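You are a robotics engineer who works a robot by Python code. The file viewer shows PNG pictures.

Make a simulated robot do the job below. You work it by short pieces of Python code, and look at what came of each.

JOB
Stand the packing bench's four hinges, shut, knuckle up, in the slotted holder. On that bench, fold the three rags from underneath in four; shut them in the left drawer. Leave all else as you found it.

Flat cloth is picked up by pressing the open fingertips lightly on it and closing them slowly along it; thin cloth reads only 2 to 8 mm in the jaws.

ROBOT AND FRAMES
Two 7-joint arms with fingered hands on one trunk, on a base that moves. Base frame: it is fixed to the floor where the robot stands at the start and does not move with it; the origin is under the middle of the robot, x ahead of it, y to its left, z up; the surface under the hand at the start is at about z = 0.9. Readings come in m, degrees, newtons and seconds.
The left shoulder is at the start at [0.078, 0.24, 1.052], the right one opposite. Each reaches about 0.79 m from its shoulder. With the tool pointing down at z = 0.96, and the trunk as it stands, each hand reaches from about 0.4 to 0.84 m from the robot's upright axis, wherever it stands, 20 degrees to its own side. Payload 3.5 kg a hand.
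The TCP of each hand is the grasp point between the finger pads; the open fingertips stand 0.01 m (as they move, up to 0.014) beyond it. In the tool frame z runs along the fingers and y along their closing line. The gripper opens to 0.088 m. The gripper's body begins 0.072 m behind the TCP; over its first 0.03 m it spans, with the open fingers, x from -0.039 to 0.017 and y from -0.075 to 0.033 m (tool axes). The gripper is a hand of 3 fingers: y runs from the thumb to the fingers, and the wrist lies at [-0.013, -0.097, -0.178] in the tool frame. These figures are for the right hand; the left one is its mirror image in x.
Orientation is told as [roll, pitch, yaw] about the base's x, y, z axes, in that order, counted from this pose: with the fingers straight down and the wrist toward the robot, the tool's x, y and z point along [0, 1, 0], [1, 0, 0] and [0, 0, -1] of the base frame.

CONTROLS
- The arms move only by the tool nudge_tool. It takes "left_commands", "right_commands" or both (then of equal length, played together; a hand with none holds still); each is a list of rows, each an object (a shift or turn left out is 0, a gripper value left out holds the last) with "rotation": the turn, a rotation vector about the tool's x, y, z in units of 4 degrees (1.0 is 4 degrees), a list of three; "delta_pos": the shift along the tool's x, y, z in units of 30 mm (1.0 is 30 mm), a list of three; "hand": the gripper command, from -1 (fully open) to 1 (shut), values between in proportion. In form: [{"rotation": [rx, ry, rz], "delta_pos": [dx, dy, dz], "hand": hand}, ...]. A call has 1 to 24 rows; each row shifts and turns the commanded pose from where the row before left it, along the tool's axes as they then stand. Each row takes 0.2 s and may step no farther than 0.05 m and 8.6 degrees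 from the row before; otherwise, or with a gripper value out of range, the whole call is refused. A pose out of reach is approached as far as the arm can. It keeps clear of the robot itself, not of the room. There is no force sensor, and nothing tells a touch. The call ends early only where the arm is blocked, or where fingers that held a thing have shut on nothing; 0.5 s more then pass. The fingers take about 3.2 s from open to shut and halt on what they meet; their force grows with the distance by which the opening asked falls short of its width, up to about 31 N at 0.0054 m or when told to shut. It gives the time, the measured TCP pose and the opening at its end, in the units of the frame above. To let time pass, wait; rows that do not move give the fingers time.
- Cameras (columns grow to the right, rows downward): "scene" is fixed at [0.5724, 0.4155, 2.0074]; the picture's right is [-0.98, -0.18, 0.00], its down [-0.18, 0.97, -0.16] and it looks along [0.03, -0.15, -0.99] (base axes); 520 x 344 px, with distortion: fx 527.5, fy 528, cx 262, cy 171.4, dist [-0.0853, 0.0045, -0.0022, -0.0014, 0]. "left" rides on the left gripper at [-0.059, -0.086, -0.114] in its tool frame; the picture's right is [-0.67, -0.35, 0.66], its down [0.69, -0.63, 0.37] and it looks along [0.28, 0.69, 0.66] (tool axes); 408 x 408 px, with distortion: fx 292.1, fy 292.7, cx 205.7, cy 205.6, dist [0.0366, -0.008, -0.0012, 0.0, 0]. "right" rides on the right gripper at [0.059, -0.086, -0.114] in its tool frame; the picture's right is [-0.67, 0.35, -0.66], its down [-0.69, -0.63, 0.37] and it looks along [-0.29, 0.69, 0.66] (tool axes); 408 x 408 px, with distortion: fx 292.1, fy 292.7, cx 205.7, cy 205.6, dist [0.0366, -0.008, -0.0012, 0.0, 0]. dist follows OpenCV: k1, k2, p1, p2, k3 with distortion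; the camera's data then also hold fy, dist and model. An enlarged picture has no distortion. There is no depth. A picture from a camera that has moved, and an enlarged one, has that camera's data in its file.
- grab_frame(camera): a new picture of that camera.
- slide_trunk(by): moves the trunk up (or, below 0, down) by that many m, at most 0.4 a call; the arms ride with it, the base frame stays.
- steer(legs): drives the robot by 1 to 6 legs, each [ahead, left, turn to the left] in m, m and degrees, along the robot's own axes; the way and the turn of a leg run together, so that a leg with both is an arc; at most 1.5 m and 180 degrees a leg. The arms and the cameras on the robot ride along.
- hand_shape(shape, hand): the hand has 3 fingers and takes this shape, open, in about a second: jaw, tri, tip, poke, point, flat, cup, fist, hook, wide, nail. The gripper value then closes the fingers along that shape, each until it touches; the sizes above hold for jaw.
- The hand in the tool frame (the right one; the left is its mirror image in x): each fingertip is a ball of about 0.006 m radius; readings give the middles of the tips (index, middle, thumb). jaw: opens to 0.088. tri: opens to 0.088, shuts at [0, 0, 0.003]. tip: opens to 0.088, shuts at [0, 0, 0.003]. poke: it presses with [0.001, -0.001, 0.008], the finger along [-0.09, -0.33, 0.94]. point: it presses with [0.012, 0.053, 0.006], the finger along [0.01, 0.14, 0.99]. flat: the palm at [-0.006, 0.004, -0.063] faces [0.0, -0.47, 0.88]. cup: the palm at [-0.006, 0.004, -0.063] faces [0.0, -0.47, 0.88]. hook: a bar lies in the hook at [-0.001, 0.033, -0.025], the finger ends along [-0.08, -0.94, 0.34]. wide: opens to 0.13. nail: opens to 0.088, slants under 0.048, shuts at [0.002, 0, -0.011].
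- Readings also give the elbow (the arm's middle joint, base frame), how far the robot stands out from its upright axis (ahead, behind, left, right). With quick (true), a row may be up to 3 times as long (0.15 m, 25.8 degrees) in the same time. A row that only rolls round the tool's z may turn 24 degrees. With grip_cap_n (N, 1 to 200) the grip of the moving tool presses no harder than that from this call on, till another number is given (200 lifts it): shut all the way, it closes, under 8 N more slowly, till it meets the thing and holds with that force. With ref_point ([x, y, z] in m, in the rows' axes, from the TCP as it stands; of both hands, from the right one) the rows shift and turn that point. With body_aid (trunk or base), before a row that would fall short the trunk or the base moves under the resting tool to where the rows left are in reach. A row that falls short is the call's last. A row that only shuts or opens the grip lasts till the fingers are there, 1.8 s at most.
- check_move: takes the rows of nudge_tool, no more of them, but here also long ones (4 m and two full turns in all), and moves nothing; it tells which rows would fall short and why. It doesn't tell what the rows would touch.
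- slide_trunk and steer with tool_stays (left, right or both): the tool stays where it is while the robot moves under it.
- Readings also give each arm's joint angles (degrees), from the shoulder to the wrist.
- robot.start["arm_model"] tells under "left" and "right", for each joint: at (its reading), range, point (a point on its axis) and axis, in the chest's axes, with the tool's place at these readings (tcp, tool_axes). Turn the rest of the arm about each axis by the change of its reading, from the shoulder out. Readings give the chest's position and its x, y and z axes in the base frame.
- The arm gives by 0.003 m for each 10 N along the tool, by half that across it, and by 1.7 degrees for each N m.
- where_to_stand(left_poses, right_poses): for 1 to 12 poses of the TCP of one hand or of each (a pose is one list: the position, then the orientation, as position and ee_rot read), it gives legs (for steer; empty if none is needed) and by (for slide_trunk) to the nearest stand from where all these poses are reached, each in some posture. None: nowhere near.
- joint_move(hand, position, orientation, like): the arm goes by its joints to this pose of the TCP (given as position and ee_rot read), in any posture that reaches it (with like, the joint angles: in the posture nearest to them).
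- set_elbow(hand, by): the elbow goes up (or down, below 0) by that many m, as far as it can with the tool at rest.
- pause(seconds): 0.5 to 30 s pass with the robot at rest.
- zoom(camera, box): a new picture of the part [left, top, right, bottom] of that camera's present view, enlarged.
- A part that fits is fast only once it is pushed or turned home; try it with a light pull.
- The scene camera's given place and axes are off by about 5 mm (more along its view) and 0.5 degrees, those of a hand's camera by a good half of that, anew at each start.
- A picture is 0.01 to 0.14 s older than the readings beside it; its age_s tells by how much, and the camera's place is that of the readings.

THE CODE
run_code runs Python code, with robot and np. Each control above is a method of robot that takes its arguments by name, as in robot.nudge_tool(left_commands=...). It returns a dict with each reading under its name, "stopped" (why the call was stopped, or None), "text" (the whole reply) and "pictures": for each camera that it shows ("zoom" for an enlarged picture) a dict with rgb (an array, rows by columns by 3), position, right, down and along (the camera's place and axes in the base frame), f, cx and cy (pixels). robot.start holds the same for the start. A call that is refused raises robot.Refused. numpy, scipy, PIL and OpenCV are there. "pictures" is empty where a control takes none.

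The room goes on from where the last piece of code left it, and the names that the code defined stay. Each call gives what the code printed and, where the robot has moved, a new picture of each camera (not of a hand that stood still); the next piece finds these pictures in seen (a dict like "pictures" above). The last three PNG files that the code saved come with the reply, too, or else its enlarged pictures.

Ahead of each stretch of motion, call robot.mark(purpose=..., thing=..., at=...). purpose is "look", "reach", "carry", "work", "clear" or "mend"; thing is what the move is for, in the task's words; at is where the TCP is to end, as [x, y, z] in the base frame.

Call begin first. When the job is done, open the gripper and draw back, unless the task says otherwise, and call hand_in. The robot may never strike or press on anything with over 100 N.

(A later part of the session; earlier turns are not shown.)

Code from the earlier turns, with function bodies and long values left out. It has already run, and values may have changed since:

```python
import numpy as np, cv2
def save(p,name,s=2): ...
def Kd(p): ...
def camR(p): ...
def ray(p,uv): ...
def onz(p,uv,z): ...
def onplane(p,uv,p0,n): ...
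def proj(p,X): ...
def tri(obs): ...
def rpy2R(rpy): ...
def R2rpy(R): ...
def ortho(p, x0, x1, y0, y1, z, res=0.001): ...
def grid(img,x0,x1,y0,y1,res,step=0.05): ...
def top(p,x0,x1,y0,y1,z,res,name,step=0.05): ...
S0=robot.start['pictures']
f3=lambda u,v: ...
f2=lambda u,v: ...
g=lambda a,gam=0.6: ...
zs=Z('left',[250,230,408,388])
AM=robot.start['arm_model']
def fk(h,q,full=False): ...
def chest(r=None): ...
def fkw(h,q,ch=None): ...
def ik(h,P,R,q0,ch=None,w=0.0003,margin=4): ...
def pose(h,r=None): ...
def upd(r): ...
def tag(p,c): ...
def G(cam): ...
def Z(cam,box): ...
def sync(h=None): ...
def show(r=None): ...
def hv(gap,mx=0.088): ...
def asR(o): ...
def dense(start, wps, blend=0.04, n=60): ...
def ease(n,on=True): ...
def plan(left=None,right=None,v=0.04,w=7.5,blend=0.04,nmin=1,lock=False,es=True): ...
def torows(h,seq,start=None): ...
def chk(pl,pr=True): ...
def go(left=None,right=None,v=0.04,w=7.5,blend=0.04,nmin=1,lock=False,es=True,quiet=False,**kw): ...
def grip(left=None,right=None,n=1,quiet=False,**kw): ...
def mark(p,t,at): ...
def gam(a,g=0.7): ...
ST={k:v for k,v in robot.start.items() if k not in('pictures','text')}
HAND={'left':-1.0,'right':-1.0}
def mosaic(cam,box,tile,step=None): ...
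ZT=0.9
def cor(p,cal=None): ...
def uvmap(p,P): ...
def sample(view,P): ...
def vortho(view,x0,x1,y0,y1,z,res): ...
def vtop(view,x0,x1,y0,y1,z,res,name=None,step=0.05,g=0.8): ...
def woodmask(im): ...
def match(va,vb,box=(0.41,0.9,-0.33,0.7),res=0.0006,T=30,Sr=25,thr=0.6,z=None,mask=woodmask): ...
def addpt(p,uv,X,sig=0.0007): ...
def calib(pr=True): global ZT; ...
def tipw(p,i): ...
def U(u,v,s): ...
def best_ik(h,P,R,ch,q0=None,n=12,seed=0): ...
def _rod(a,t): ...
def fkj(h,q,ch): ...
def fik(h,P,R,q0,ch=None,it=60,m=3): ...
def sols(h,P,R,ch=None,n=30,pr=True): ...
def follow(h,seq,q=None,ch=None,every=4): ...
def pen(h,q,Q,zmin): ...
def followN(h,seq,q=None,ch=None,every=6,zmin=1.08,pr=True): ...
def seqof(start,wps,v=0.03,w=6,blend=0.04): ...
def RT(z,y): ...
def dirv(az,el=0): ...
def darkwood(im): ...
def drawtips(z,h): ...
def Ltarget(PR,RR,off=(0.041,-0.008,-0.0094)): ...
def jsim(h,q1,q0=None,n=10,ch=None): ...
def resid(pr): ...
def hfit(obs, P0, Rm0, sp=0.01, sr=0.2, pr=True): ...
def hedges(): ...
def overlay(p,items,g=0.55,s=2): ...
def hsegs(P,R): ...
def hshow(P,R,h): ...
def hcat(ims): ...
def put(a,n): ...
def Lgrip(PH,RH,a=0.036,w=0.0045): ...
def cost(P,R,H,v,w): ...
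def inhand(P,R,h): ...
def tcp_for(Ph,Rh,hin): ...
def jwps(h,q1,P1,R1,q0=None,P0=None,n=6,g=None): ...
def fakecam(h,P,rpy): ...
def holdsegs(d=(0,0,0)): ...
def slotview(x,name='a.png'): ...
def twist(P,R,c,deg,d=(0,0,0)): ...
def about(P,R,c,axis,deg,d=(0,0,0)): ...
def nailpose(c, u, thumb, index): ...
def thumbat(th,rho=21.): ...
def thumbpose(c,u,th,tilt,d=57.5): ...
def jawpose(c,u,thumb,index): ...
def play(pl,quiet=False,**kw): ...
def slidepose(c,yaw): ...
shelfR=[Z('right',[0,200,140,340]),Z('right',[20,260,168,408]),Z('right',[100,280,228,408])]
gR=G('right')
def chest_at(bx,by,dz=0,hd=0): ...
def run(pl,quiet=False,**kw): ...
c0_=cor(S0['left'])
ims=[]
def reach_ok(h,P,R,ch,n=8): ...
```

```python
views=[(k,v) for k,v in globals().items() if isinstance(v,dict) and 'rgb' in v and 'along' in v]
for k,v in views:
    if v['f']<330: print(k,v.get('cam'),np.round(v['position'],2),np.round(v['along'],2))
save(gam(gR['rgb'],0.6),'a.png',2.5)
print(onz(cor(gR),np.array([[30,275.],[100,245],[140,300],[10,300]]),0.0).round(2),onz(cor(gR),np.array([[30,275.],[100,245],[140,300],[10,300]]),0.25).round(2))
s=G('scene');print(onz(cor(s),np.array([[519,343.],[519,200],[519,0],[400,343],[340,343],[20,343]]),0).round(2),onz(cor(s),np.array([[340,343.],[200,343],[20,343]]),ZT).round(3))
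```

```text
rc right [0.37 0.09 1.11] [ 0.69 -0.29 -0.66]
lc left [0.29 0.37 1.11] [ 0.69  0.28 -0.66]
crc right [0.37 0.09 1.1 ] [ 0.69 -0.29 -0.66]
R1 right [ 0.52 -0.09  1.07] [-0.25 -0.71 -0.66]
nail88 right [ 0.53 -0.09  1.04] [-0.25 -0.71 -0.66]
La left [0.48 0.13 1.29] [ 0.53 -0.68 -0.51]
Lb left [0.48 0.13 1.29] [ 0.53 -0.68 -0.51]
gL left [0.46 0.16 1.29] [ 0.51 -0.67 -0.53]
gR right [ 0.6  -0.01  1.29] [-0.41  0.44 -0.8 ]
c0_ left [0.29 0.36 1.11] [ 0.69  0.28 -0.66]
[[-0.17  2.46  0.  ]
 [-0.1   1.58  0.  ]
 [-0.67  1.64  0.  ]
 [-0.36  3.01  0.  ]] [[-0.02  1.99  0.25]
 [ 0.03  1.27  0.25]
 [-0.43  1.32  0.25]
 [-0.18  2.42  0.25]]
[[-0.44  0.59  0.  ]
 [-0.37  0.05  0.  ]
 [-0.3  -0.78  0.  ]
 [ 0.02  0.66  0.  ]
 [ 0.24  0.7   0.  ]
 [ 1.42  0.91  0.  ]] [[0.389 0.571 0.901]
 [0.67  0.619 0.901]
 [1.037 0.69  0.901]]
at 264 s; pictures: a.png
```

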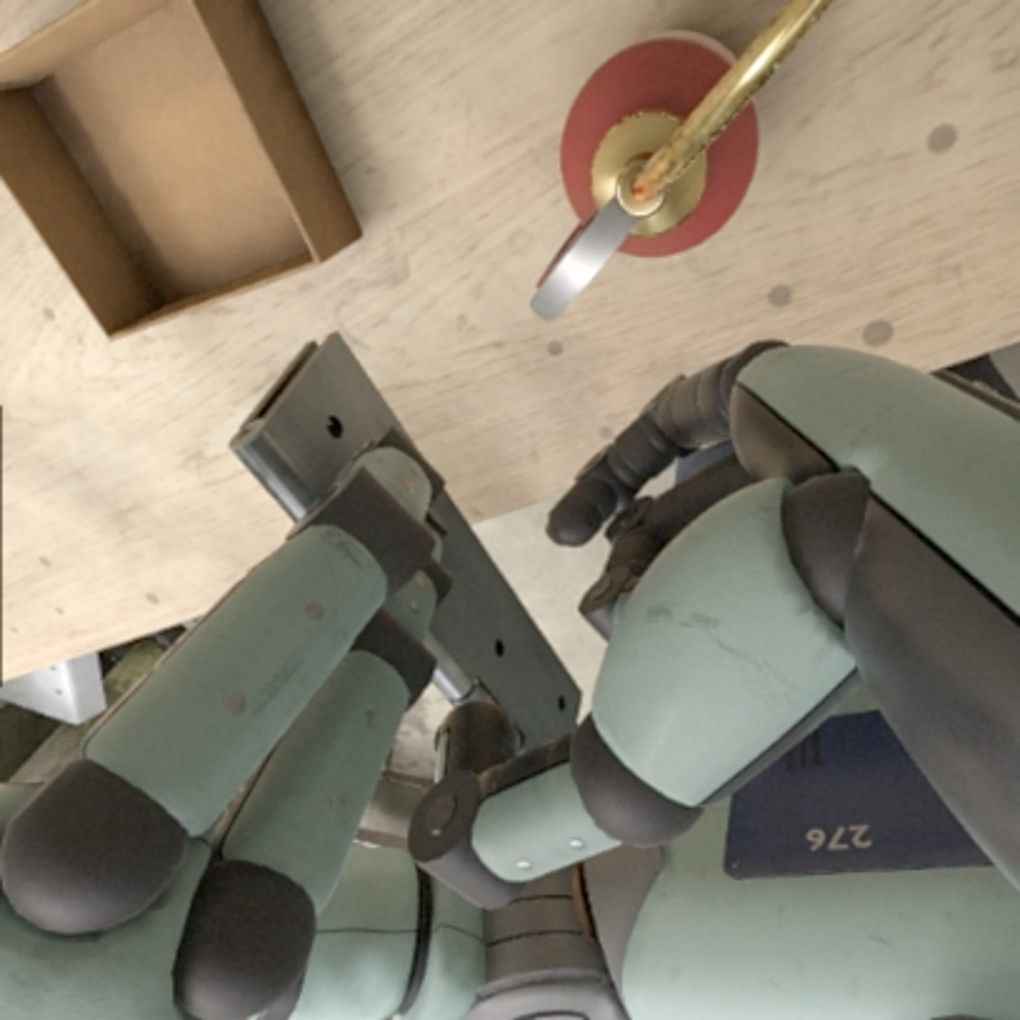

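```python
ch=chest_at(-0.12,0.39);dB=np.array([-0.12-0.0766,0.39-0.12,0])
qL=np.array(ST['left_joint angles']);qR=np.array(ST['right_joint angles'])
for h,q,wp in(('left',qL,[([0.30,0.66,1.02],[0,0,0]),([0.27,0.68,0.8],[0,0,0]),([0.28,0.66,0.58],[0,0,0])]),('right',qR,[([0.27,0.10,0.95],[0,0,0]),([0.28,0.12,0.58],[0,0,0])])):
    print(h);q2,w_,m_,j_,tr=followN(h,seqof((pose(h)[0]+dB,pose(h)[1]),wp),q,ch,zmin=0,every=4);print(w_,m_,j_)
mark('reach','rags',pose('left')[0]+dB)
upd(robot.steer(legs=[[-0.195,0.27,-0.2]]));sync();show()
```

```text
left
    3 [115.  65. -71. 110. 107. -97.  98.] err 0.0 elb [0.22 0.78 1.17] wr [0.33 0.52 1.22]
    7 [  98.   83.  -51.  129.  114. -105.  102.] err 0.0 elb [0.16 0.86 1.14] wr [0.26 0.6  1.21]
    11 [ 53. 108. -13. 141. 113. -87.  89.] err 0.0 elb [0.03 0.9  1.15] wr [0.2  0.67 1.17]
    15 [-63. 111.  73. 141.  78. -66.  92.] err 0.0103 elb [0.03 0.9  1.15] wr [0.2  0.69 1.06]
    19 [-59. 125.  39. 140.  35. -57. 123.] err 0.0 elb [0.09 0.88 1.15] wr [0.17 0.69 0.95]
    23 [-63. 144.  25. 129.  10. -49. 152.] err 0.0432 elb [0.16 0.83 1.14] wr [0.18 0.71 0.88]
    26 [-63. 144.  22. 125.   2. -40. 154.] err 0.1201 elb [0.16 0.83 1.14] wr [0.19 0.73 0.87]
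0.12008672815568507 3.0 51.03442574546536
right
    3 [  78.   74.  -12.  141. -159.  159. -169.] err 0.0182 elb [ 0.17 -0.09  1.08] wr [0.18 0.16 1.22]
    7 [ -63.  108.   88.  141. -125.   77. -136.] err 0.0138 elb [ 0.01 -0.13  1.15] wr [0.19 0.09 1.13]
    11 [ -63.  118.   58.  141. -154.   60. -108.] err 0.0123 elb [ 0.06 -0.12  1.15] wr [0.19 0.09 1.  ]
    15 [ -63.  139.   42.  129. -161.   49.  -85.] err 0.0446 elb [ 0.15 -0.07  1.14] wr [0.22 0.1  0.92]
    19 [ -63.  144.   33.  122. -161.   35.  -76.] err 0.1139 elb [ 0.16 -0.05  1.14] wr [0.23 0.07 0.89]
    20 [ -63.  144.   31.  121. -161.   32.  -75.] err 0.1345 elb [ 0.16 -0.05  1.14] wr [0.23 0.06 0.89]
0.13448359802836038 2.9999999999999716 111.47770070159484
t 266.6 stopped: None base [-0.1168, 0.3817, 0.0] trunk [-0.141, 0.314]
  left [0.5022, 0.3997, 1.0495] [-1.8, -1.1, -7.9] gap 0.0301 jaw q [117.4, 44.8, -71.0, 84.4, 103.7, -95.0, 89.1] elb [0.269, 0.68, 1.167] | off mm [0. 0. 0.] deg 0.0
  right [0.2415, 0.2189, 1.12] [0.2, 0.3, -10.4] gap 0.0471 nail q [144.4, 81.2, -71.5, 134.6, -115.2, 123.7, -128.0] elb [0.12, -0.059, 1.253] | off mm [0. 0. 0.] deg 0.0
at 267 s; pictures: scene, right, left
```

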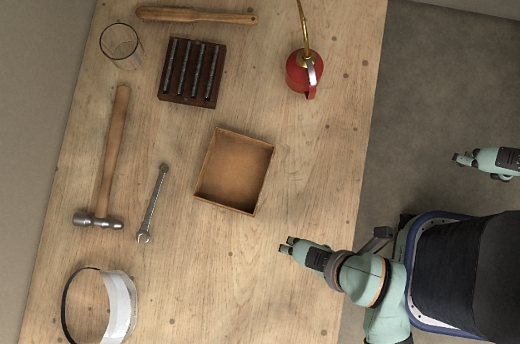

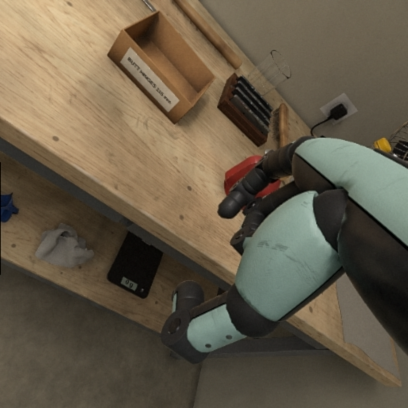

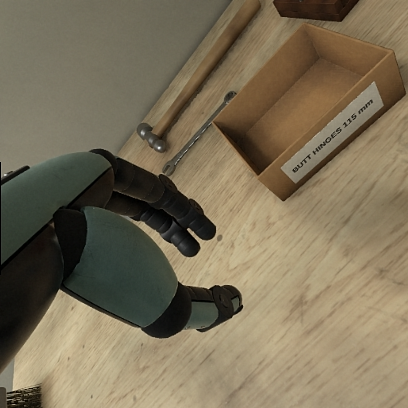

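```python
zr2=Z('right',[0,170,170,340]);save(gam(zr2['rgb'],0.5),'a.png',2.5)
Rv=mosaic('right',[0,110,330,370],(110,130))
def vfront(view,x,y0,y1,z0,z1,res,name=None,g=0.5,step=0.05):
    zz=z1-res*np.arange(int(round((z1-z0)/res)));ys=y1-res*np.arange(int(round((y1-y0)/res)));Y,Z_=np.meshgrid(ys,zz)
    a=grid(gam(sample(view,np.stack([np.full(Y.shape,x),Y,Z_],-1))[0],g),z0,z1,y0,y1,res,step)
    if name: put(a,name)
    return a
vfront(Rv,0.42,-0.6,0.4,0.5,0.95,0.0007,'b.png')
for x in (0.29,0.32):
  for pit in (0,-20):
    pl=plan(left=[([x+0.03,0.66,1.0],[0,pit/2,0]),([x,0.70,0.85],[0,pit,0]),([x-0.03,0.66,0.58],[0,0,0])],right=[([x,0.08,0.98],[0,pit,0]),([x,0.06,0.85],[0,pit,0]),([x-0.03,0.12,0.58],[0,0,0])])
    print(x,pit,chk(pl,False)['text'].split('\nleft fingertips')[0])
```

```text
0.29 0 right hand would fall short: row 13, 14, 15, 16, 17, 18, 19, 20 (row 13: joint 5 at its end (1 is at the shoulder); short by 0.019 m and 0.0 degrees; another posture of the arm reaches the last pose; with body_aid the robot looks for a place from which the rows are in reach)
0.29 -20 left hand would fall short: row 10, 11, 12, 13, 14 (row 10: joint 4 at its end (1 is at the shoulder); short by 0.019 m and 1.0 degrees; another posture of the arm reaches the last pose; with body_aid the robot looks for a place from which the rows are in reach)
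right hand would fall short: row 3, 4, 5, 6, 7, 8, 9, 10, 11, 12, 13, 14, 15, 16, 17, 18, 19, 20 (row 3: joint 4 at its end (1 is at the shoulder); short by 0.03 m and 3.0 degrees; another posture of the arm reaches the last pose; with body_aid the robot looks for a place from which the rows are in reach)
0.32 0 right hand would fall short: row 14, 15, 16, 17, 18, 19, 20 (row 14: joint 5 at its end (1 is at the shoulder); short by 0.029 m and 0.0 degrees; another posture of the arm reaches the last pose; with body_aid the robot looks for a place from which the rows are in reach)
0.32 -20 left hand would fall short: row 16, 17, 18, 19, 20 (row 16: joint 1, 2 at its end (1 is at the shoulder); short by 0.007 m and 0.0 degrees; another posture of the arm reaches the last pose; with body_aid the robot looks for a place from which the rows are in reach)
right hand would fall short: row 3, 4, 5, 6, 7, 8, 9, 10, 11, 12, 13, 14, 15, 16, 17, 18, 19, 20 (row 3: joint 4 at its end (1 is at the shoulder); short by 0.018 m and 2.0 degrees; another posture of the arm reaches the last pose; with body_aid the robot looks for a place from which the rows are in reach)
at 267 s; pictures: scene, a.png, b.png
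```

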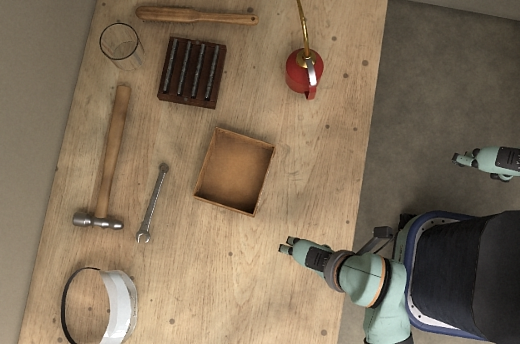

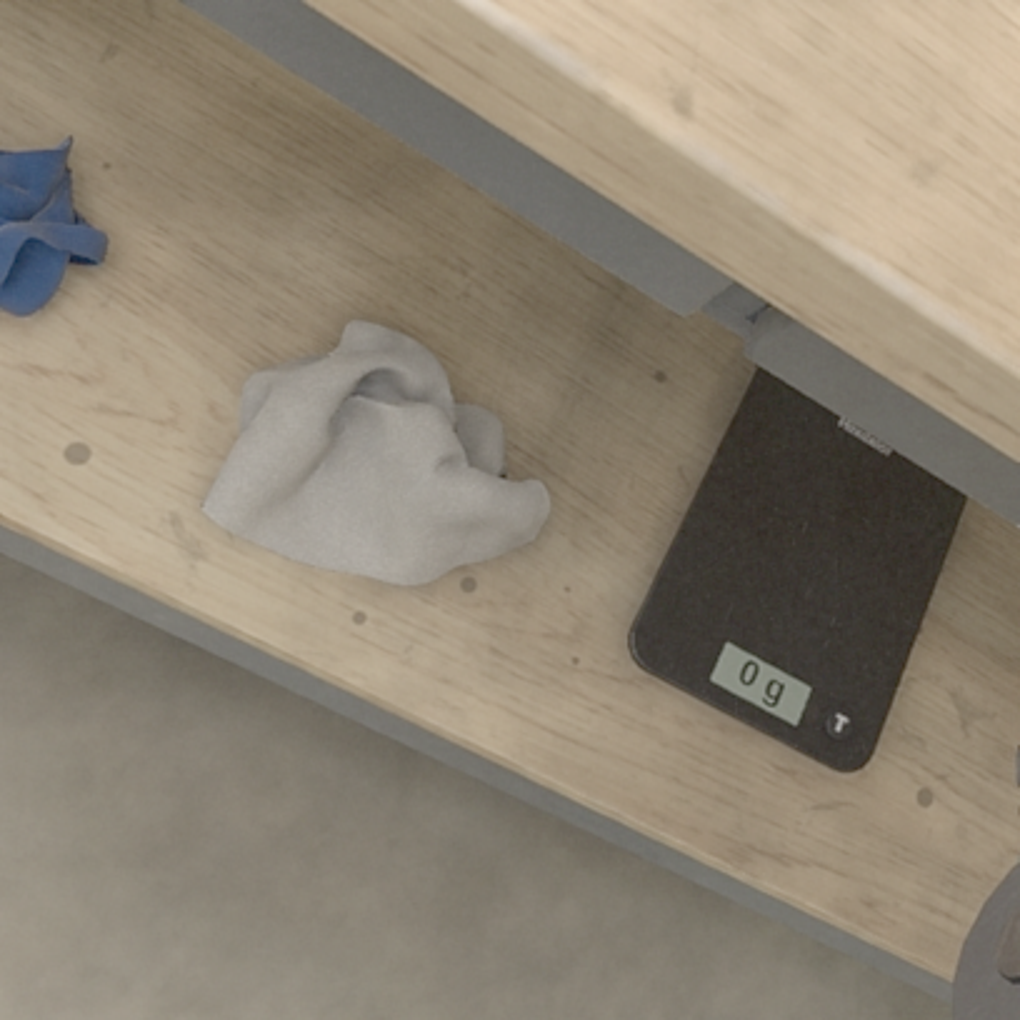

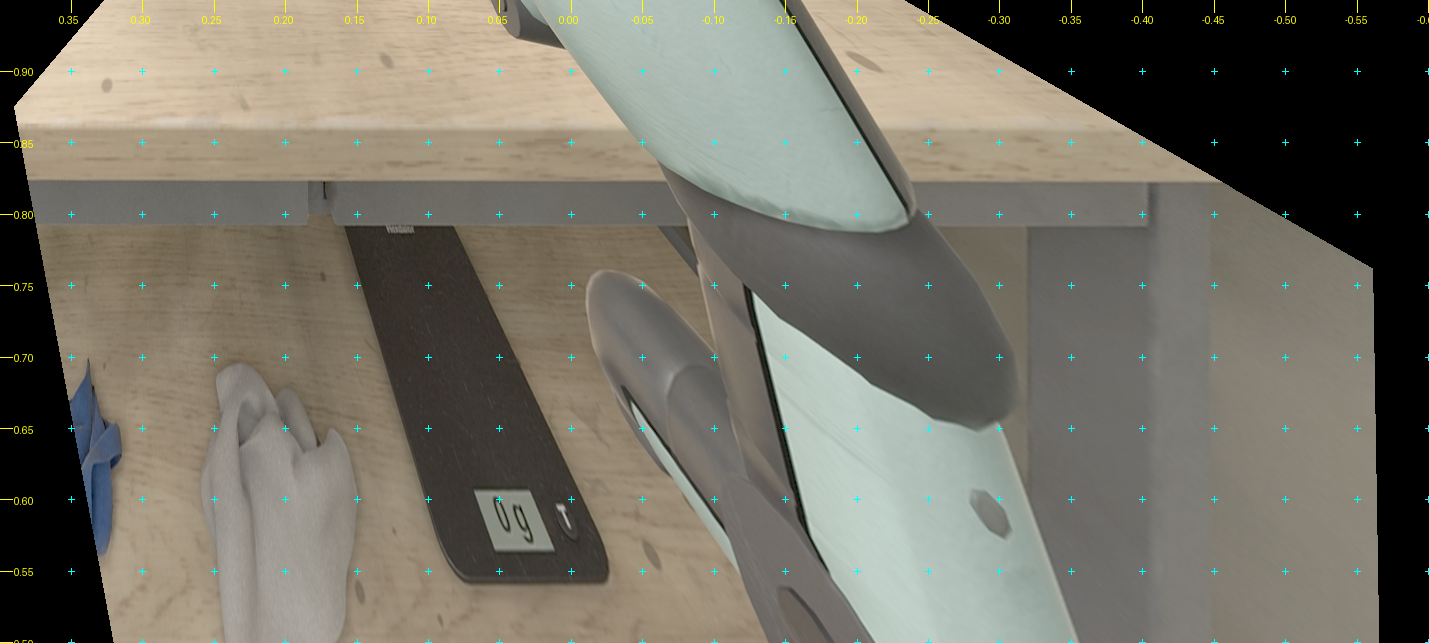

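```python
for a,b in [((shelfR[0],U(48,475,1.5)),(zr2,U(77,454,2.5))),((shelfR[1],U(917-616,354,1.5)),(zr2,U(468,585,2.5))),((shelfR[1],U(813-616,385,1.5)),(zr2,U(359,618,2.5))),((shelfR[1],U(1106-616,153,1.5)),(zr2,U(660,376,2.5)))]:
    X,e=tri([(cor(a[0]),a[1]),(cor(b[0]),b[1])]);print(X.round(4),np.round(e,4))
def line_xz(v1,uv1,v2,uv2):
    L=[]
    for v,uv in((v1,uv1),(v2,uv2)):
        q=cor(v);d=ray(q,uv)[0];L.append((q['position'][[0,2]],d[[0,2]]))
    t=np.linalg.solve(np.c_[L[0][1],-L[1][1]],L[1][0]-L[0][0]);return L[0][0]+t[0]*L[0][1]
print('apron bottom',line_xz(shelfR[0],U(400,198,1.5),zr2,U(450,173,2.5)))
ch=chest()
for h,sy in(('left',1),('right',-1)):
    print(h,'low, now');sols(h,[0.28,0.382+sy*0.26,0.58],[0,0,0]);
```

```text
[0.4961 0.2849 0.2401] [0.0003 0.0003]
[0.5252 0.0892 0.248 ] [0.0004 0.0004]
[0.4854 0.1291 0.2431] [0.0003 0.0003]
[0.6903 0.0506 0.252 ] [0.0001 0.0001]
apron bottom [0.47503114 0.69701354]
left low, now
    [  80.   60. -130.  116.   10.  -68.  155.] elb [0.21 0.81 1.  ] wr [0.18 0.65 0.76]
    [  30.   66.  -66.  117.  161.   63. -109.] elb [0.06 0.87 0.91] wr [0.18 0.65 0.76]
    [  7.  49. -34. 116.  20. -64.  74.] elb [-0.03  0.83  0.84] wr [0.18 0.65 0.76]
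    [  1. -20.  23. 115.  27. -73. -12.] elb [-0.07  0.53  0.76] wr [0.18 0.65 0.76]
right low, now
    [  81.   58. -131.  117.   12.  -70.  156.] elb [ 0.22 -0.05  1.  ] wr [0.18 0.11 0.76]
    [  26.   63.  -60.  117.  161.   66. -115.] elb [ 0.05 -0.11  0.89] wr [0.18 0.11 0.76]
    [  8.  48. -34. 116.  20. -66.  74.] elb [-0.03 -0.07  0.83] wr [0.18 0.11 0.76]
    [ -2. -12.  13. 116.  25. -72.   0.] elb [-0.09  0.19  0.76] wr [0.18 0.11 0.76]
at 267 s; pictures: none, as the robot has not moved
```

```python
def jpath(h,q0,q1,ch=None,n=12,pr=True):
    ch=ch or chest();sx=1 if h=='right' else -1;out=[]
    pts=np.array([[0,0.06,0.009],[0,-0.057,0.009],[0,0.06,-0.08],[sx*0.075,-0.1,-0.12],[0,0,0]])
    for t in np.linspace(0,1,n+1):
        q=np.array(q0)*(1-t)+np.array(q1)*t;P,R,J,Q=fkj(h,np.radians(q),ch);W=P+pts@R.T;out.append((P,R,Q,W))
        if pr: print('  ',round(t,2),'tcp',P.round(2),'z',R[:,2].round(1),'maxx',W[:,0].max().round(2),'elb',Q[3].round(2),'wr',Q[5].round(2))
    return out
qR=np.array(ST['right_joint angles'])
for tgt in ([0.28,0.13,0.58],[0.24,0.13,0.62]):
    q1,e,Q=fik('right',np.array(tgt),rpy2R([0,0,0]),[8,40,-30,116,20,-66,70]);print(q1.round(0),e)
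    jpath('right',qR,q1);
```

```text
[  5.  43. -30. 116.  20. -67.  69.] 1.9709567265732848e-05
   0.0 tcp [0.24 0.22 1.12] z [-0.  0. -1.] maxx 0.3 elb [ 0.12 -0.06  1.25] wr [0.14 0.22 1.3 ]
   0.08 tcp [0.24 0.26 1.08] z [-0.2  0.2 -1. ] maxx 0.32 elb [ 0.15 -0.06  1.23] wr [0.18 0.23 1.27]
   0.17 tcp [0.24 0.31 1.06] z [-0.4  0.5 -0.8] maxx 0.32 elb [ 0.18 -0.05  1.2 ] wr [0.22 0.23 1.24]
   0.25 tcp [0.23 0.36 1.05] z [-0.5  0.7 -0.5] maxx 0.3 elb [ 0.2  -0.05  1.16] wr [0.25 0.23 1.2 ]
   0.33 tcp [0.23 0.39 1.05] z [-0.4  0.9 -0.1] maxx 0.32 elb [ 0.22 -0.05  1.11] wr [0.27 0.22 1.16]
   0.42 tcp [0.26 0.41 1.06] z [-0.2  0.9  0.3] maxx 0.37 elb [ 0.22 -0.06  1.07] wr [0.29 0.22 1.11]
   0.5 tcp [0.31 0.41 1.06] z [0.2 0.9 0.4] maxx 0.39 elb [ 0.21 -0.06  1.01] wr [0.3  0.21 1.06]
   0.58 tcp [0.36 0.39 1.03] z [0.6 0.7 0.4] maxx 0.4 elb [ 0.19 -0.06  0.96] wr [0.31 0.2  1.01]
   0.67 tcp [0.42 0.35 0.97] z [0.9 0.4 0.1] maxx 0.45 elb [ 0.17 -0.07  0.92] wr [0.3  0.18 0.95]
   0.75 tcp [0.44 0.3  0.88] z [ 0.9  0.2 -0.3] maxx 0.46 elb [ 0.13 -0.07  0.88] wr [0.29 0.17 0.9 ]
   0.83 tcp [0.43 0.24 0.78] z [ 0.7  0.  -0.7] maxx 0.47 elb [ 0.08 -0.07  0.85] wr [0.26 0.15 0.85]
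   0.92 tcp [0.38 0.18 0.67] z [ 0.4 -0.  -0.9] maxx 0.43 elb [ 0.02 -0.06  0.82] wr [0.23 0.14 0.8 ]
   1.0 tcp [0.28 0.13 0.58] z [-0.  0. -1.] maxx 0.34 elb [-0.04 -0.06  0.81] wr [0.18 0.12 0.76]
[ -2.  46. -27. 129.  22. -74.  72.] 9.328439480256888e-05
   0.0 tcp [0.24 0.22 1.12] z [-0.  0. -1.] maxx 0.3 elb [ 0.12 -0.06  1.25] wr [0.14 0.22 1.3 ]
   0.08 tcp [0.24 0.26 1.08] z [-0.2  0.2 -1. ] maxx 0.31 elb [ 0.15 -0.06  1.23] wr [0.18 0.23 1.27]
   0.17 tcp [0.23 0.31 1.05] z [-0.4  0.5 -0.8] maxx 0.31 elb [ 0.18 -0.06  1.19] wr [0.21 0.23 1.23]
   0.25 tcp [0.21 0.35 1.04] z [-0.5  0.7 -0.5] maxx 0.29 elb [ 0.2  -0.06  1.15] wr [0.24 0.22 1.19]
   0.33 tcp [0.21 0.39 1.04] z [-0.5  0.9 -0.1] maxx 0.3 elb [ 0.21 -0.06  1.11] wr [0.26 0.22 1.15]
   0.42 tcp [0.23 0.41 1.06] z [-0.2  0.9  0.3] maxx 0.34 elb [ 0.21 -0.06  1.06] wr [0.27 0.21 1.1 ]
   0.5 tcp [0.27 0.41 1.06] z [0.2 0.9 0.5] maxx 0.36 elb [ 0.2  -0.07  1.01] wr [0.28 0.2  1.05]
   0.58 tcp [0.33 0.39 1.04] z [0.6 0.7 0.4] maxx 0.37 elb [ 0.18 -0.07  0.96] wr [0.27 0.19 1.  ]
   0.67 tcp [0.38 0.35 0.98] z [0.9 0.4 0.1] maxx 0.41 elb [ 0.15 -0.08  0.91] wr [0.26 0.18 0.96]
   0.75 tcp [0.4  0.29 0.9 ] z [ 0.9  0.2 -0.3] maxx 0.41 elb [ 0.1  -0.08  0.88] wr [0.24 0.17 0.91]
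   0.83 tcp [0.39 0.24 0.8 ] z [ 0.7  0.  -0.7] maxx 0.42 elb [ 0.05 -0.08  0.85] wr [0.22 0.15 0.87]
   0.92 tcp [0.33 0.18 0.7 ] z [ 0.4 -0.  -0.9] maxx 0.39 elb [-0.01 -0.08  0.83] wr [0.18 0.13 0.83]
   1.0 tcp [0.24 0.13 0.62] z [-0. -0. -1.] maxx 0.3 elb [-0.07 -0.07  0.83] wr [0.14 0.12 0.8 ]
at 267 s; pictures: none, as the robot has not moved
```

```python
def bench_clear(out):
    m=9
    for P,R,Q,W in out:
        for X,r_ in [(w,0.005) for w in W]+[(Q[5],0.05),(Q[3],0.06),((Q[5]+P)/2,0.04)]:
            dx=max(0.395-X[0],0);dz=max(X[2]-0.90,0.86-X[2],0);d1=np.hypot(dx,dz)
            dx=max(0.40-X[0],0);dz=max(X[2]-0.86,0.70-X[2],0);d2=np.hypot(dx,dz)
            m=min(m,min(d1,d2)-r_)
    return m
res=[]
for x in (0.16,0.2,0.24):
  for y in (0.13,0.06,0.0):
    for z_ in (0.55,0.62):
      for seed in ([8,48,-34,116,20,-66,74],[0,20,-15,116,20,-66,50],[25,62,-60,116,20,-66,100]):
        q1,e,Q=fik('right',np.array([x,y,z_]),rpy2R([0,0,0]),seed)
        if e<1e-3: res.append((round(bench_clear(jpath('right',qR,q1,n=24,pr=False)),3),x,y,z_,q1.round(0).tolist(),Q[3].round(2).tolist()))
for r_ in sorted(res,reverse=True)[:22]: print(r_)
```

```text
(np.float64(0.035), 0.16, 0.13, 0.62, [8.0, 69.0, -60.0, 138.0, 5.0, -78.0, 111.0], [-0.02, -0.13, 0.91])
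(np.float64(0.031), 0.16, 0.13, 0.62, [-13.0, 52.0, -33.0, 137.0, 7.0, -71.0, 81.0], [-0.12, -0.09, 0.87])
(np.float64(0.027), 0.16, 0.06, 0.62, [3.0, 82.0, -56.0, 135.0, -3.0, -61.0, 115.0], [-0.02, -0.16, 0.98])
(np.float64(0.02), 0.16, 0.06, 0.62, [-21.0, 64.0, -24.0, 133.0, 8.0, -54.0, 82.0], [-0.12, -0.13, 0.93])
(np.float64(0.018), 0.16, 0.13, 0.62, [-25.0, 28.0, -16.0, 136.0, 14.0, -66.0, 47.0], [-0.2, 0.01, 0.83])
(np.float64(0.016), 0.16, 0.0, 0.62, [-3.0, 91.0, -52.0, 129.0, -12.0, -47.0, 121.0], [-0.03, -0.17, 1.02])
(np.float64(0.013), 0.2, 0.13, 0.62, [15.0, 68.0, -58.0, 134.0, 12.0, -77.0, 108.0], [0.01, -0.13, 0.91])
(np.float64(0.01), 0.16, 0.0, 0.62, [-27.0, 71.0, -16.0, 127.0, 7.0, -40.0, 82.0], [-0.12, -0.14, 0.97])
(np.float64(0.009), 0.2, 0.06, 0.62, [10.0, 81.0, -55.0, 131.0, 5.0, -59.0, 110.0], [-0.0, -0.16, 0.97])
(np.float64(0.004), 0.16, 0.13, 0.55, [8.0, 61.0, -63.0, 123.0, -4.0, -69.0, 110.0], [-0.03, -0.11, 0.87])
(np.float64(0.003), 0.2, 0.13, 0.62, [-6.0, 51.0, -32.0, 133.0, 15.0, -73.0, 80.0], [-0.09, -0.09, 0.85])
(np.float64(0.003), 0.16, 0.06, 0.62, [-28.0, 38.0, -6.0, 133.0, 24.0, -55.0, 43.0], [-0.2, -0.04, 0.87])
(np.float64(-0.0), 0.2, 0.0, 0.62, [5.0, 89.0, -52.0, 126.0, -3.0, -45.0, 114.0], [-0.01, -0.16, 1.01])
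(np.float64(0.0), 0.16, 0.13, 0.55, [-11.0, 46.0, -37.0, 122.0, -3.0, -59.0, 80.0], [-0.12, -0.07, 0.84])
(np.float64(-0.002), 0.16, 0.06, 0.55, [4.0, 71.0, -58.0, 120.0, -10.0, -55.0, 113.0], [-0.03, -0.14, 0.92])
(np.float64(-0.004), 0.2, 0.06, 0.62, [-12.0, 64.0, -25.0, 130.0, 16.0, -57.0, 79.0], [-0.09, -0.13, 0.91])
(np.float64(-0.005), 0.24, 0.13, 0.62, [21.0, 67.0, -58.0, 130.0, 18.0, -75.0, 105.0], [0.03, -0.12, 0.9])
(np.float64(-0.005), 0.24, 0.13, 0.62, [1.0, 50.0, -32.0, 129.0, 21.0, -74.0, 78.0], [-0.06, -0.09, 0.84])
(np.float64(-0.005), 0.24, 0.13, 0.62, [-9.0, 26.0, -14.0, 128.0, 24.0, -75.0, 48.0], [-0.12, 0.01, 0.79])
(np.float64(-0.005), 0.24, 0.13, 0.55, [19.0, 59.0, -61.0, 116.0, 8.0, -65.0, 104.0], [0.02, -0.1, 0.87])
(np.float64(-0.005), 0.24, 0.13, 0.55, [2.0, 45.0, -36.0, 115.0, 10.0, -62.0, 76.0], [-0.06, -0.06, 0.82])
(np.float64(-0.005), 0.24, 0.13, 0.55, [-8.0, 25.0, -17.0, 114.0, 14.0, -59.0, 46.0], [-0.12, 0.02, 0.78])
at 267 s; pictures: none, as the robot has not moved
```

```python
for tgt in ([0.33,0.10,1.02],[0.33,0.06,1.0]):
  for seed in ([98,83,-51,129,114,-105,102],[60,90,-25,130,110,-90,80],[0,90,40,130,110,-90,70]):
    q1,e,Q=fik('right',np.array(tgt),rpy2R([0,0,0]),seed);print(tgt,q1.round(0),round(e,4),Q[3].round(2),bench_clear(jpath('right',qR,q1,n=24,pr=False)))
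q1,e,Q=fik('right',np.array([0.33,0.10,1.02]),rpy2R([0,0,0]),[98,83,-51,129,114,-105,102]);jpath('right',qR,q1);
```

```text
[0.33, 0.1, 1.02] [ 87. 103. -45. 134. 115. -92.  87.] 0.0 [ 0.06 -0.14  1.15] 0.10611678560826701
[0.33, 0.1, 1.02] [  69.   98.  -24.  133.  117. -100.   90.] 0.0 [ 0.08 -0.14  1.12] 0.1061071153219574
[0.33, 0.1, 1.02] [  5. 121.  31. 128. 115. -74.  79.] 0.0 [ 0.03 -0.12  1.2 ] 0.10609992194455176
[0.33, 0.06, 1.0] [ 78. 112. -44. 133. 110. -78.  74.] 0.0001 [ 0.02 -0.14  1.16] 0.08618522787685526
[0.33, 0.06, 1.0] [ 50. 114. -18. 132. 111. -75.  73.] 0.0 [ 0.01 -0.14  1.17] 0.08613662366744922
[0.33, 0.06, 1.0] [  4. 109.  31. 128. 111. -81.  75.] 0.0 [ 0.02 -0.14  1.15] 0.08614148907507653
   0.0 tcp [0.24 0.22 1.12] z [-0.  0. -1.] maxx 0.3 elb [ 0.12 -0.06  1.25] wr [0.14 0.22 1.3 ]
   0.08 tcp [0.22 0.26 1.11] z [-0.2  0.3 -0.9] maxx 0.29 elb [ 0.12 -0.07  1.24] wr [0.15 0.21 1.29]
   0.17 tcp [0.19 0.3  1.11] z [-0.4  0.6 -0.7] maxx 0.27 elb [ 0.12 -0.08  1.23] wr [0.17 0.2  1.29]
   0.25 tcp [0.17 0.34 1.14] z [-0.4  0.8 -0.4] maxx 0.24 elb [ 0.12 -0.09  1.21] wr [0.18 0.19 1.28]
   0.33 tcp [0.17 0.36 1.19] z [-0.3  0.9  0.1] maxx 0.25 elb [ 0.12 -0.1   1.2 ] wr [0.19 0.18 1.27]
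   0.42 tcp [0.2  0.37 1.25] z [-0.   0.9  0.4] maxx 0.28 elb [ 0.12 -0.1   1.19] wr [0.2  0.16 1.26]
   0.5 tcp [0.25 0.35 1.28] z [0.4 0.7 0.5] maxx 0.3 elb [ 0.11 -0.11  1.18] wr [0.2  0.15 1.25]
   0.58 tcp [0.31 0.31 1.28] z [0.8 0.5 0.4] maxx 0.34 elb [ 0.1  -0.12  1.17] wr [0.21 0.14 1.24]
   0.67 tcp [0.36 0.27 1.26] z [1.  0.3 0. ] maxx 0.39 elb [ 0.1  -0.12  1.17] wr [0.22 0.13 1.23]
   0.75 tcp [0.4  0.22 1.2 ] z [ 0.9  0.1 -0.4] maxx 0.41 elb [ 0.09 -0.13  1.16] wr [0.22 0.12 1.23]
   0.83 tcp [0.4  0.17 1.13] z [ 0.7 -0.  -0.7] maxx 0.44 elb [ 0.08 -0.13  1.15] wr [0.23 0.11 1.22]
   0.92 tcp [0.38 0.13 1.07] z [ 0.3 -0.  -0.9] maxx 0.43 elb [ 0.07 -0.14  1.15] wr [0.23 0.1  1.21]
   1.0 tcp [0.33 0.1  1.02] z [ 0. -0. -1.] maxx 0.39 elb [ 0.06 -0.14  1.15] wr [0.23 0.09 1.2 ]
at 267 s; pictures: none, as the robot has not moved
```

```python
upd(robot.pause(seconds=0.5)) if False else None
sync()
mark('reach','rags',[0.33,0.665,1.02])
run(plan(left=[([0.33,0.665,1.02],[0,0,0])]),quiet=True)
print(ST['left_joint angles'])
mark('reach','rags',[0.33,0.10,1.02])
try:
    r=upd(robot.joint_move(hand='right',position=[0.33,0.10,1.02],orientation=[0,0,0],like=[float(x) for x in ST['left_joint angles']]));sync();show()
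except robot.Refused as e: print('refused',e)
```

```text
[105.2, 106.5, -65.3, 134.6, 113.5, -87.3, 83.6]
t 274.1 stopped: None base [-0.1167, 0.3815, 0.0] trunk [-0.141, 0.314]
  left [0.3291, 0.6636, 1.0198] [-0.2, 0.1, 0.0] gap 0.0301 jaw q [105.4, 106.5, -65.2, 134.6, 113.7, -87.5, 83.6] elb [0.044, 0.893, 1.163] | off mm [0. 0. 0.] deg 0.0
  right [0.3302, 0.1006, 1.0205] [0.2, 0.2, 0.0] gap 0.0471 nail q [107.4, 105.2, -66.7, 134.6, 113.7, -88.3, 85.2] elb [0.051, -0.134, 1.164] | off mm [0. 0. 0.] deg 0.0
at 274 s; pictures: scene, right, left
```

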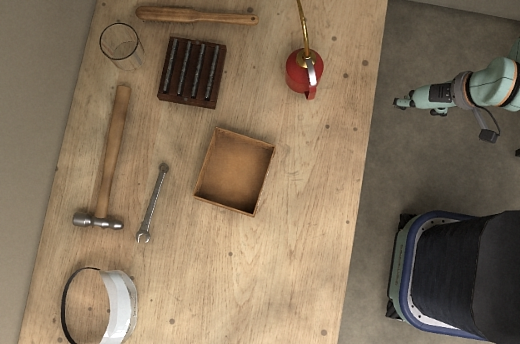

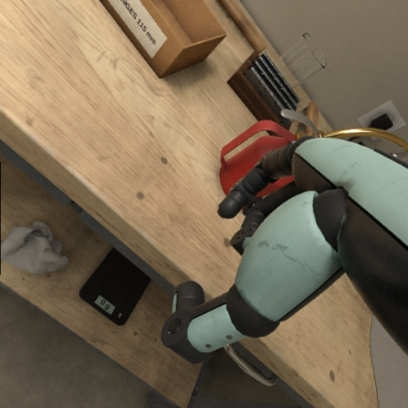

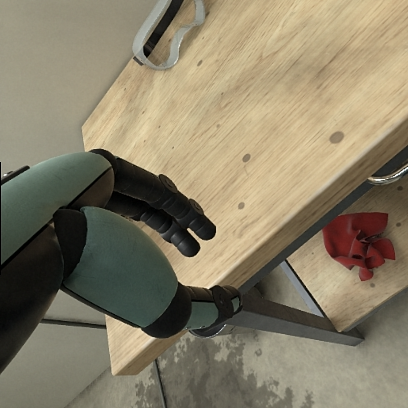

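```python
V1={'L':mosaic('left',[270,130,408,360],(70,77)),'R':mosaic('right',[0,180,160,340],(80,80)),'Lg':G('left'),'Rg':G('right')}
upd(robot.hand_shape(shape='jaw',hand='right'));HAND['right']=-1;sync()
by_=0.3815
for x in (0.31,0.30):
    pl=plan(left=[([x,by_+0.31,0.85],[0,0,0],hv(0.05)),([x-0.03,by_+0.26,0.60],[0,0,0],hv(0.06))],right=[([x,by_-0.31,0.85],[0,0,0],hv(0.06)),([x-0.03,by_-0.26,0.60],[0,0,0],hv(0.06))])
    t=chk(pl,False)['text'];print(x,t.split('\nleft fingertips')[0])
    if 'would fall' not in t: break
a=vtop(V1['L'],0.42,0.75,0.45,0.78,0.245,0.0005,g=0.5);b=vtop(V1['R'],0.42,0.75,0.0,0.33,0.245,0.0005,g=0.5)
put(hcat([a,b]),'a.png')
```

```text
0.31 every row is in reach
at 275 s; pictures: scene, right, a.png
```

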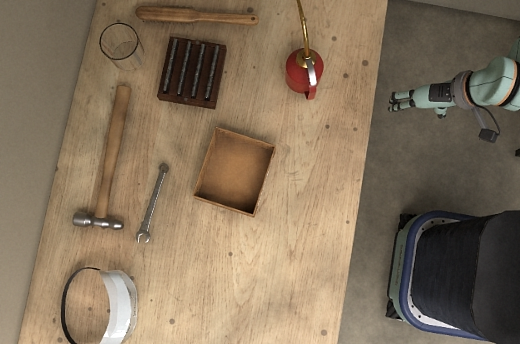

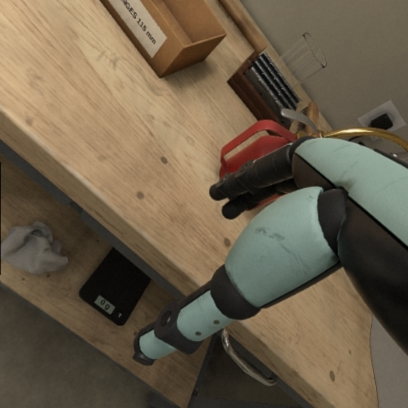

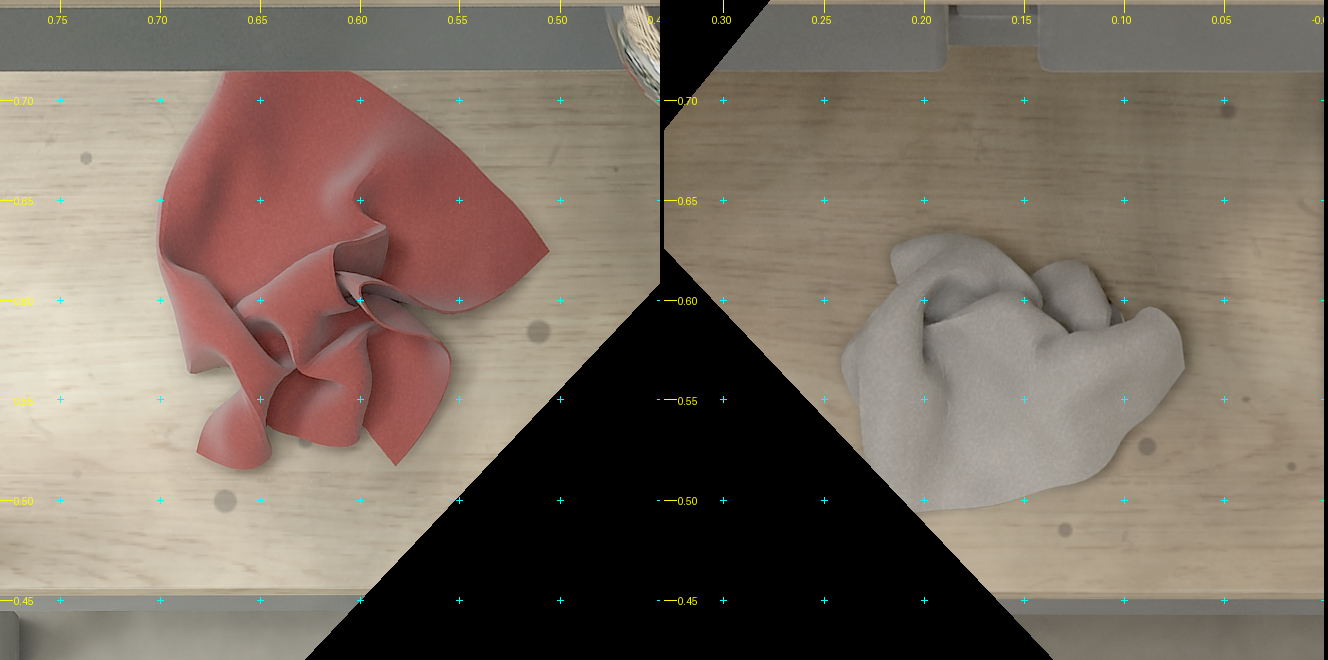

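```python
n=len(pl['left']);k=int(np.argmin([abs(s[0][2]-0.78) for s in pl['left']]))+1;print(n,k)
mark('reach','rags',[0.28,by_+0.26,0.60])
play({h:s[:k] for h,s in pl.items()})
V2={'L':mosaic('left',[140,0,408,408],(134,136)),'R':mosaic('right',[0,0,268,408],(134,136)),'Lg':G('left'),'Rg':G('right')}
play({h:s[k:] for h,s in pl.items()})
vfront(V2['L']+V2['R'],0.45,-0.3,0.9,0.6,0.92,0.0007,'a.png');
```

```text
12 7
t 277.7 stopped: None base [-0.1167, 0.3815, 0.0] trunk [-0.141, 0.314]
  left [0.3014, 0.6757, 0.7626] [0.1, -0.2, 0.0] gap 0.052 jaw q [70.9, 96.5, -88.4, 140.8, 40.5, -62.0, 108.8] elb [0.081, 0.901, 1.094] | off mm [ 1.8  1.6 -0.6] deg 0.2
  right [0.3002, 0.0874, 0.7637] [-0.3, -0.3, 0.0] gap 0.0612 jaw q [68.3, 95.6, -84.9, 141.5, 41.7, -64.4, 109.2] elb [0.082, -0.143, 1.088] | off mm [ 0.6 -1.4  0.3] deg 0.4
t 279.2 stopped: None base [-0.1167, 0.3815, 0.0] trunk [-0.141, 0.314]
  left [0.282, 0.6434, 0.5997] [0.1, -0.3, -0.1] gap 0.0577 jaw q [52.3, 71.2, -92.0, 121.2, 14.7, -66.7, 124.4] elb [0.123, 0.87, 0.962] | off mm [ 2.   1.9 -0.3] deg 0.3
  right [0.2805, 0.1191, 0.6002] [-0.3, -0.3, 0.0] gap 0.0612 jaw q [48.8, 70.5, -87.7, 121.6, 15.8, -68.2, 122.0] elb [0.116, -0.113, 0.953] | off mm [ 0.5 -2.4  0.2] deg 0.4
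at 279 s; pictures: scene, right, left, a.png
```

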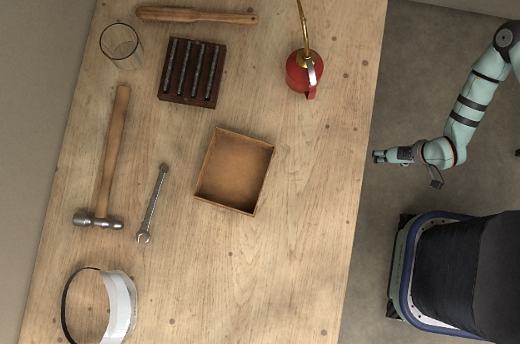

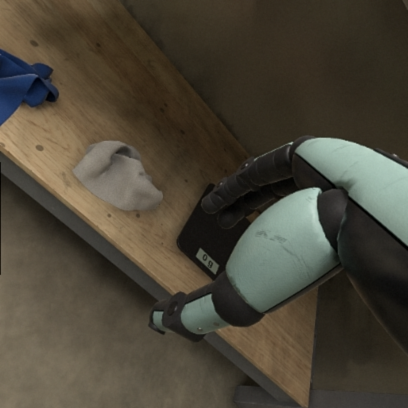

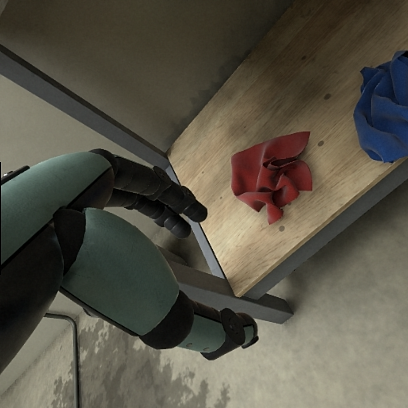

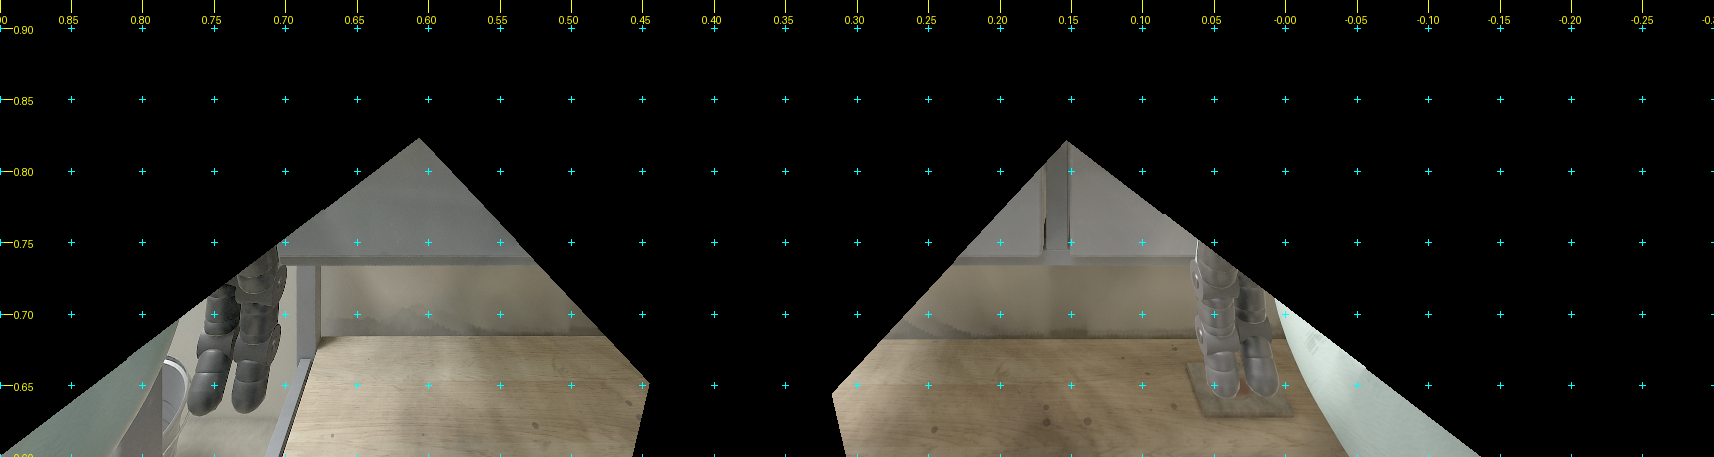

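```python
V3={'L':mosaic('left',[210,30,408,250],(100,110)),'R':mosaic('right',[0,30,200,230],(100,100))}
ZS=0.243
a=vtop(V3['L'],0.42,0.82,0.30,0.76,ZS+0.003,0.0005,g=0.5);b=vtop(V3['R'],0.42,0.82,0.04,0.50,ZS+0.003,0.0005,g=0.45)
put(hcat([a,b]),'a.png')
zr=Z('left',[220,115,330,230]);zb=Z('left',[320,40,408,170]);zw=Z('right',[60,120,175,230])
put(hcat([cv2.resize(gam(p['rgb'],0.5),None,fx=1.6,fy=1.6,interpolation=cv2.INTER_CUBIC) for p in (zr,zb,zw)]),'b.png')
```

```text
at 279 s; pictures: a.png, b.png
```

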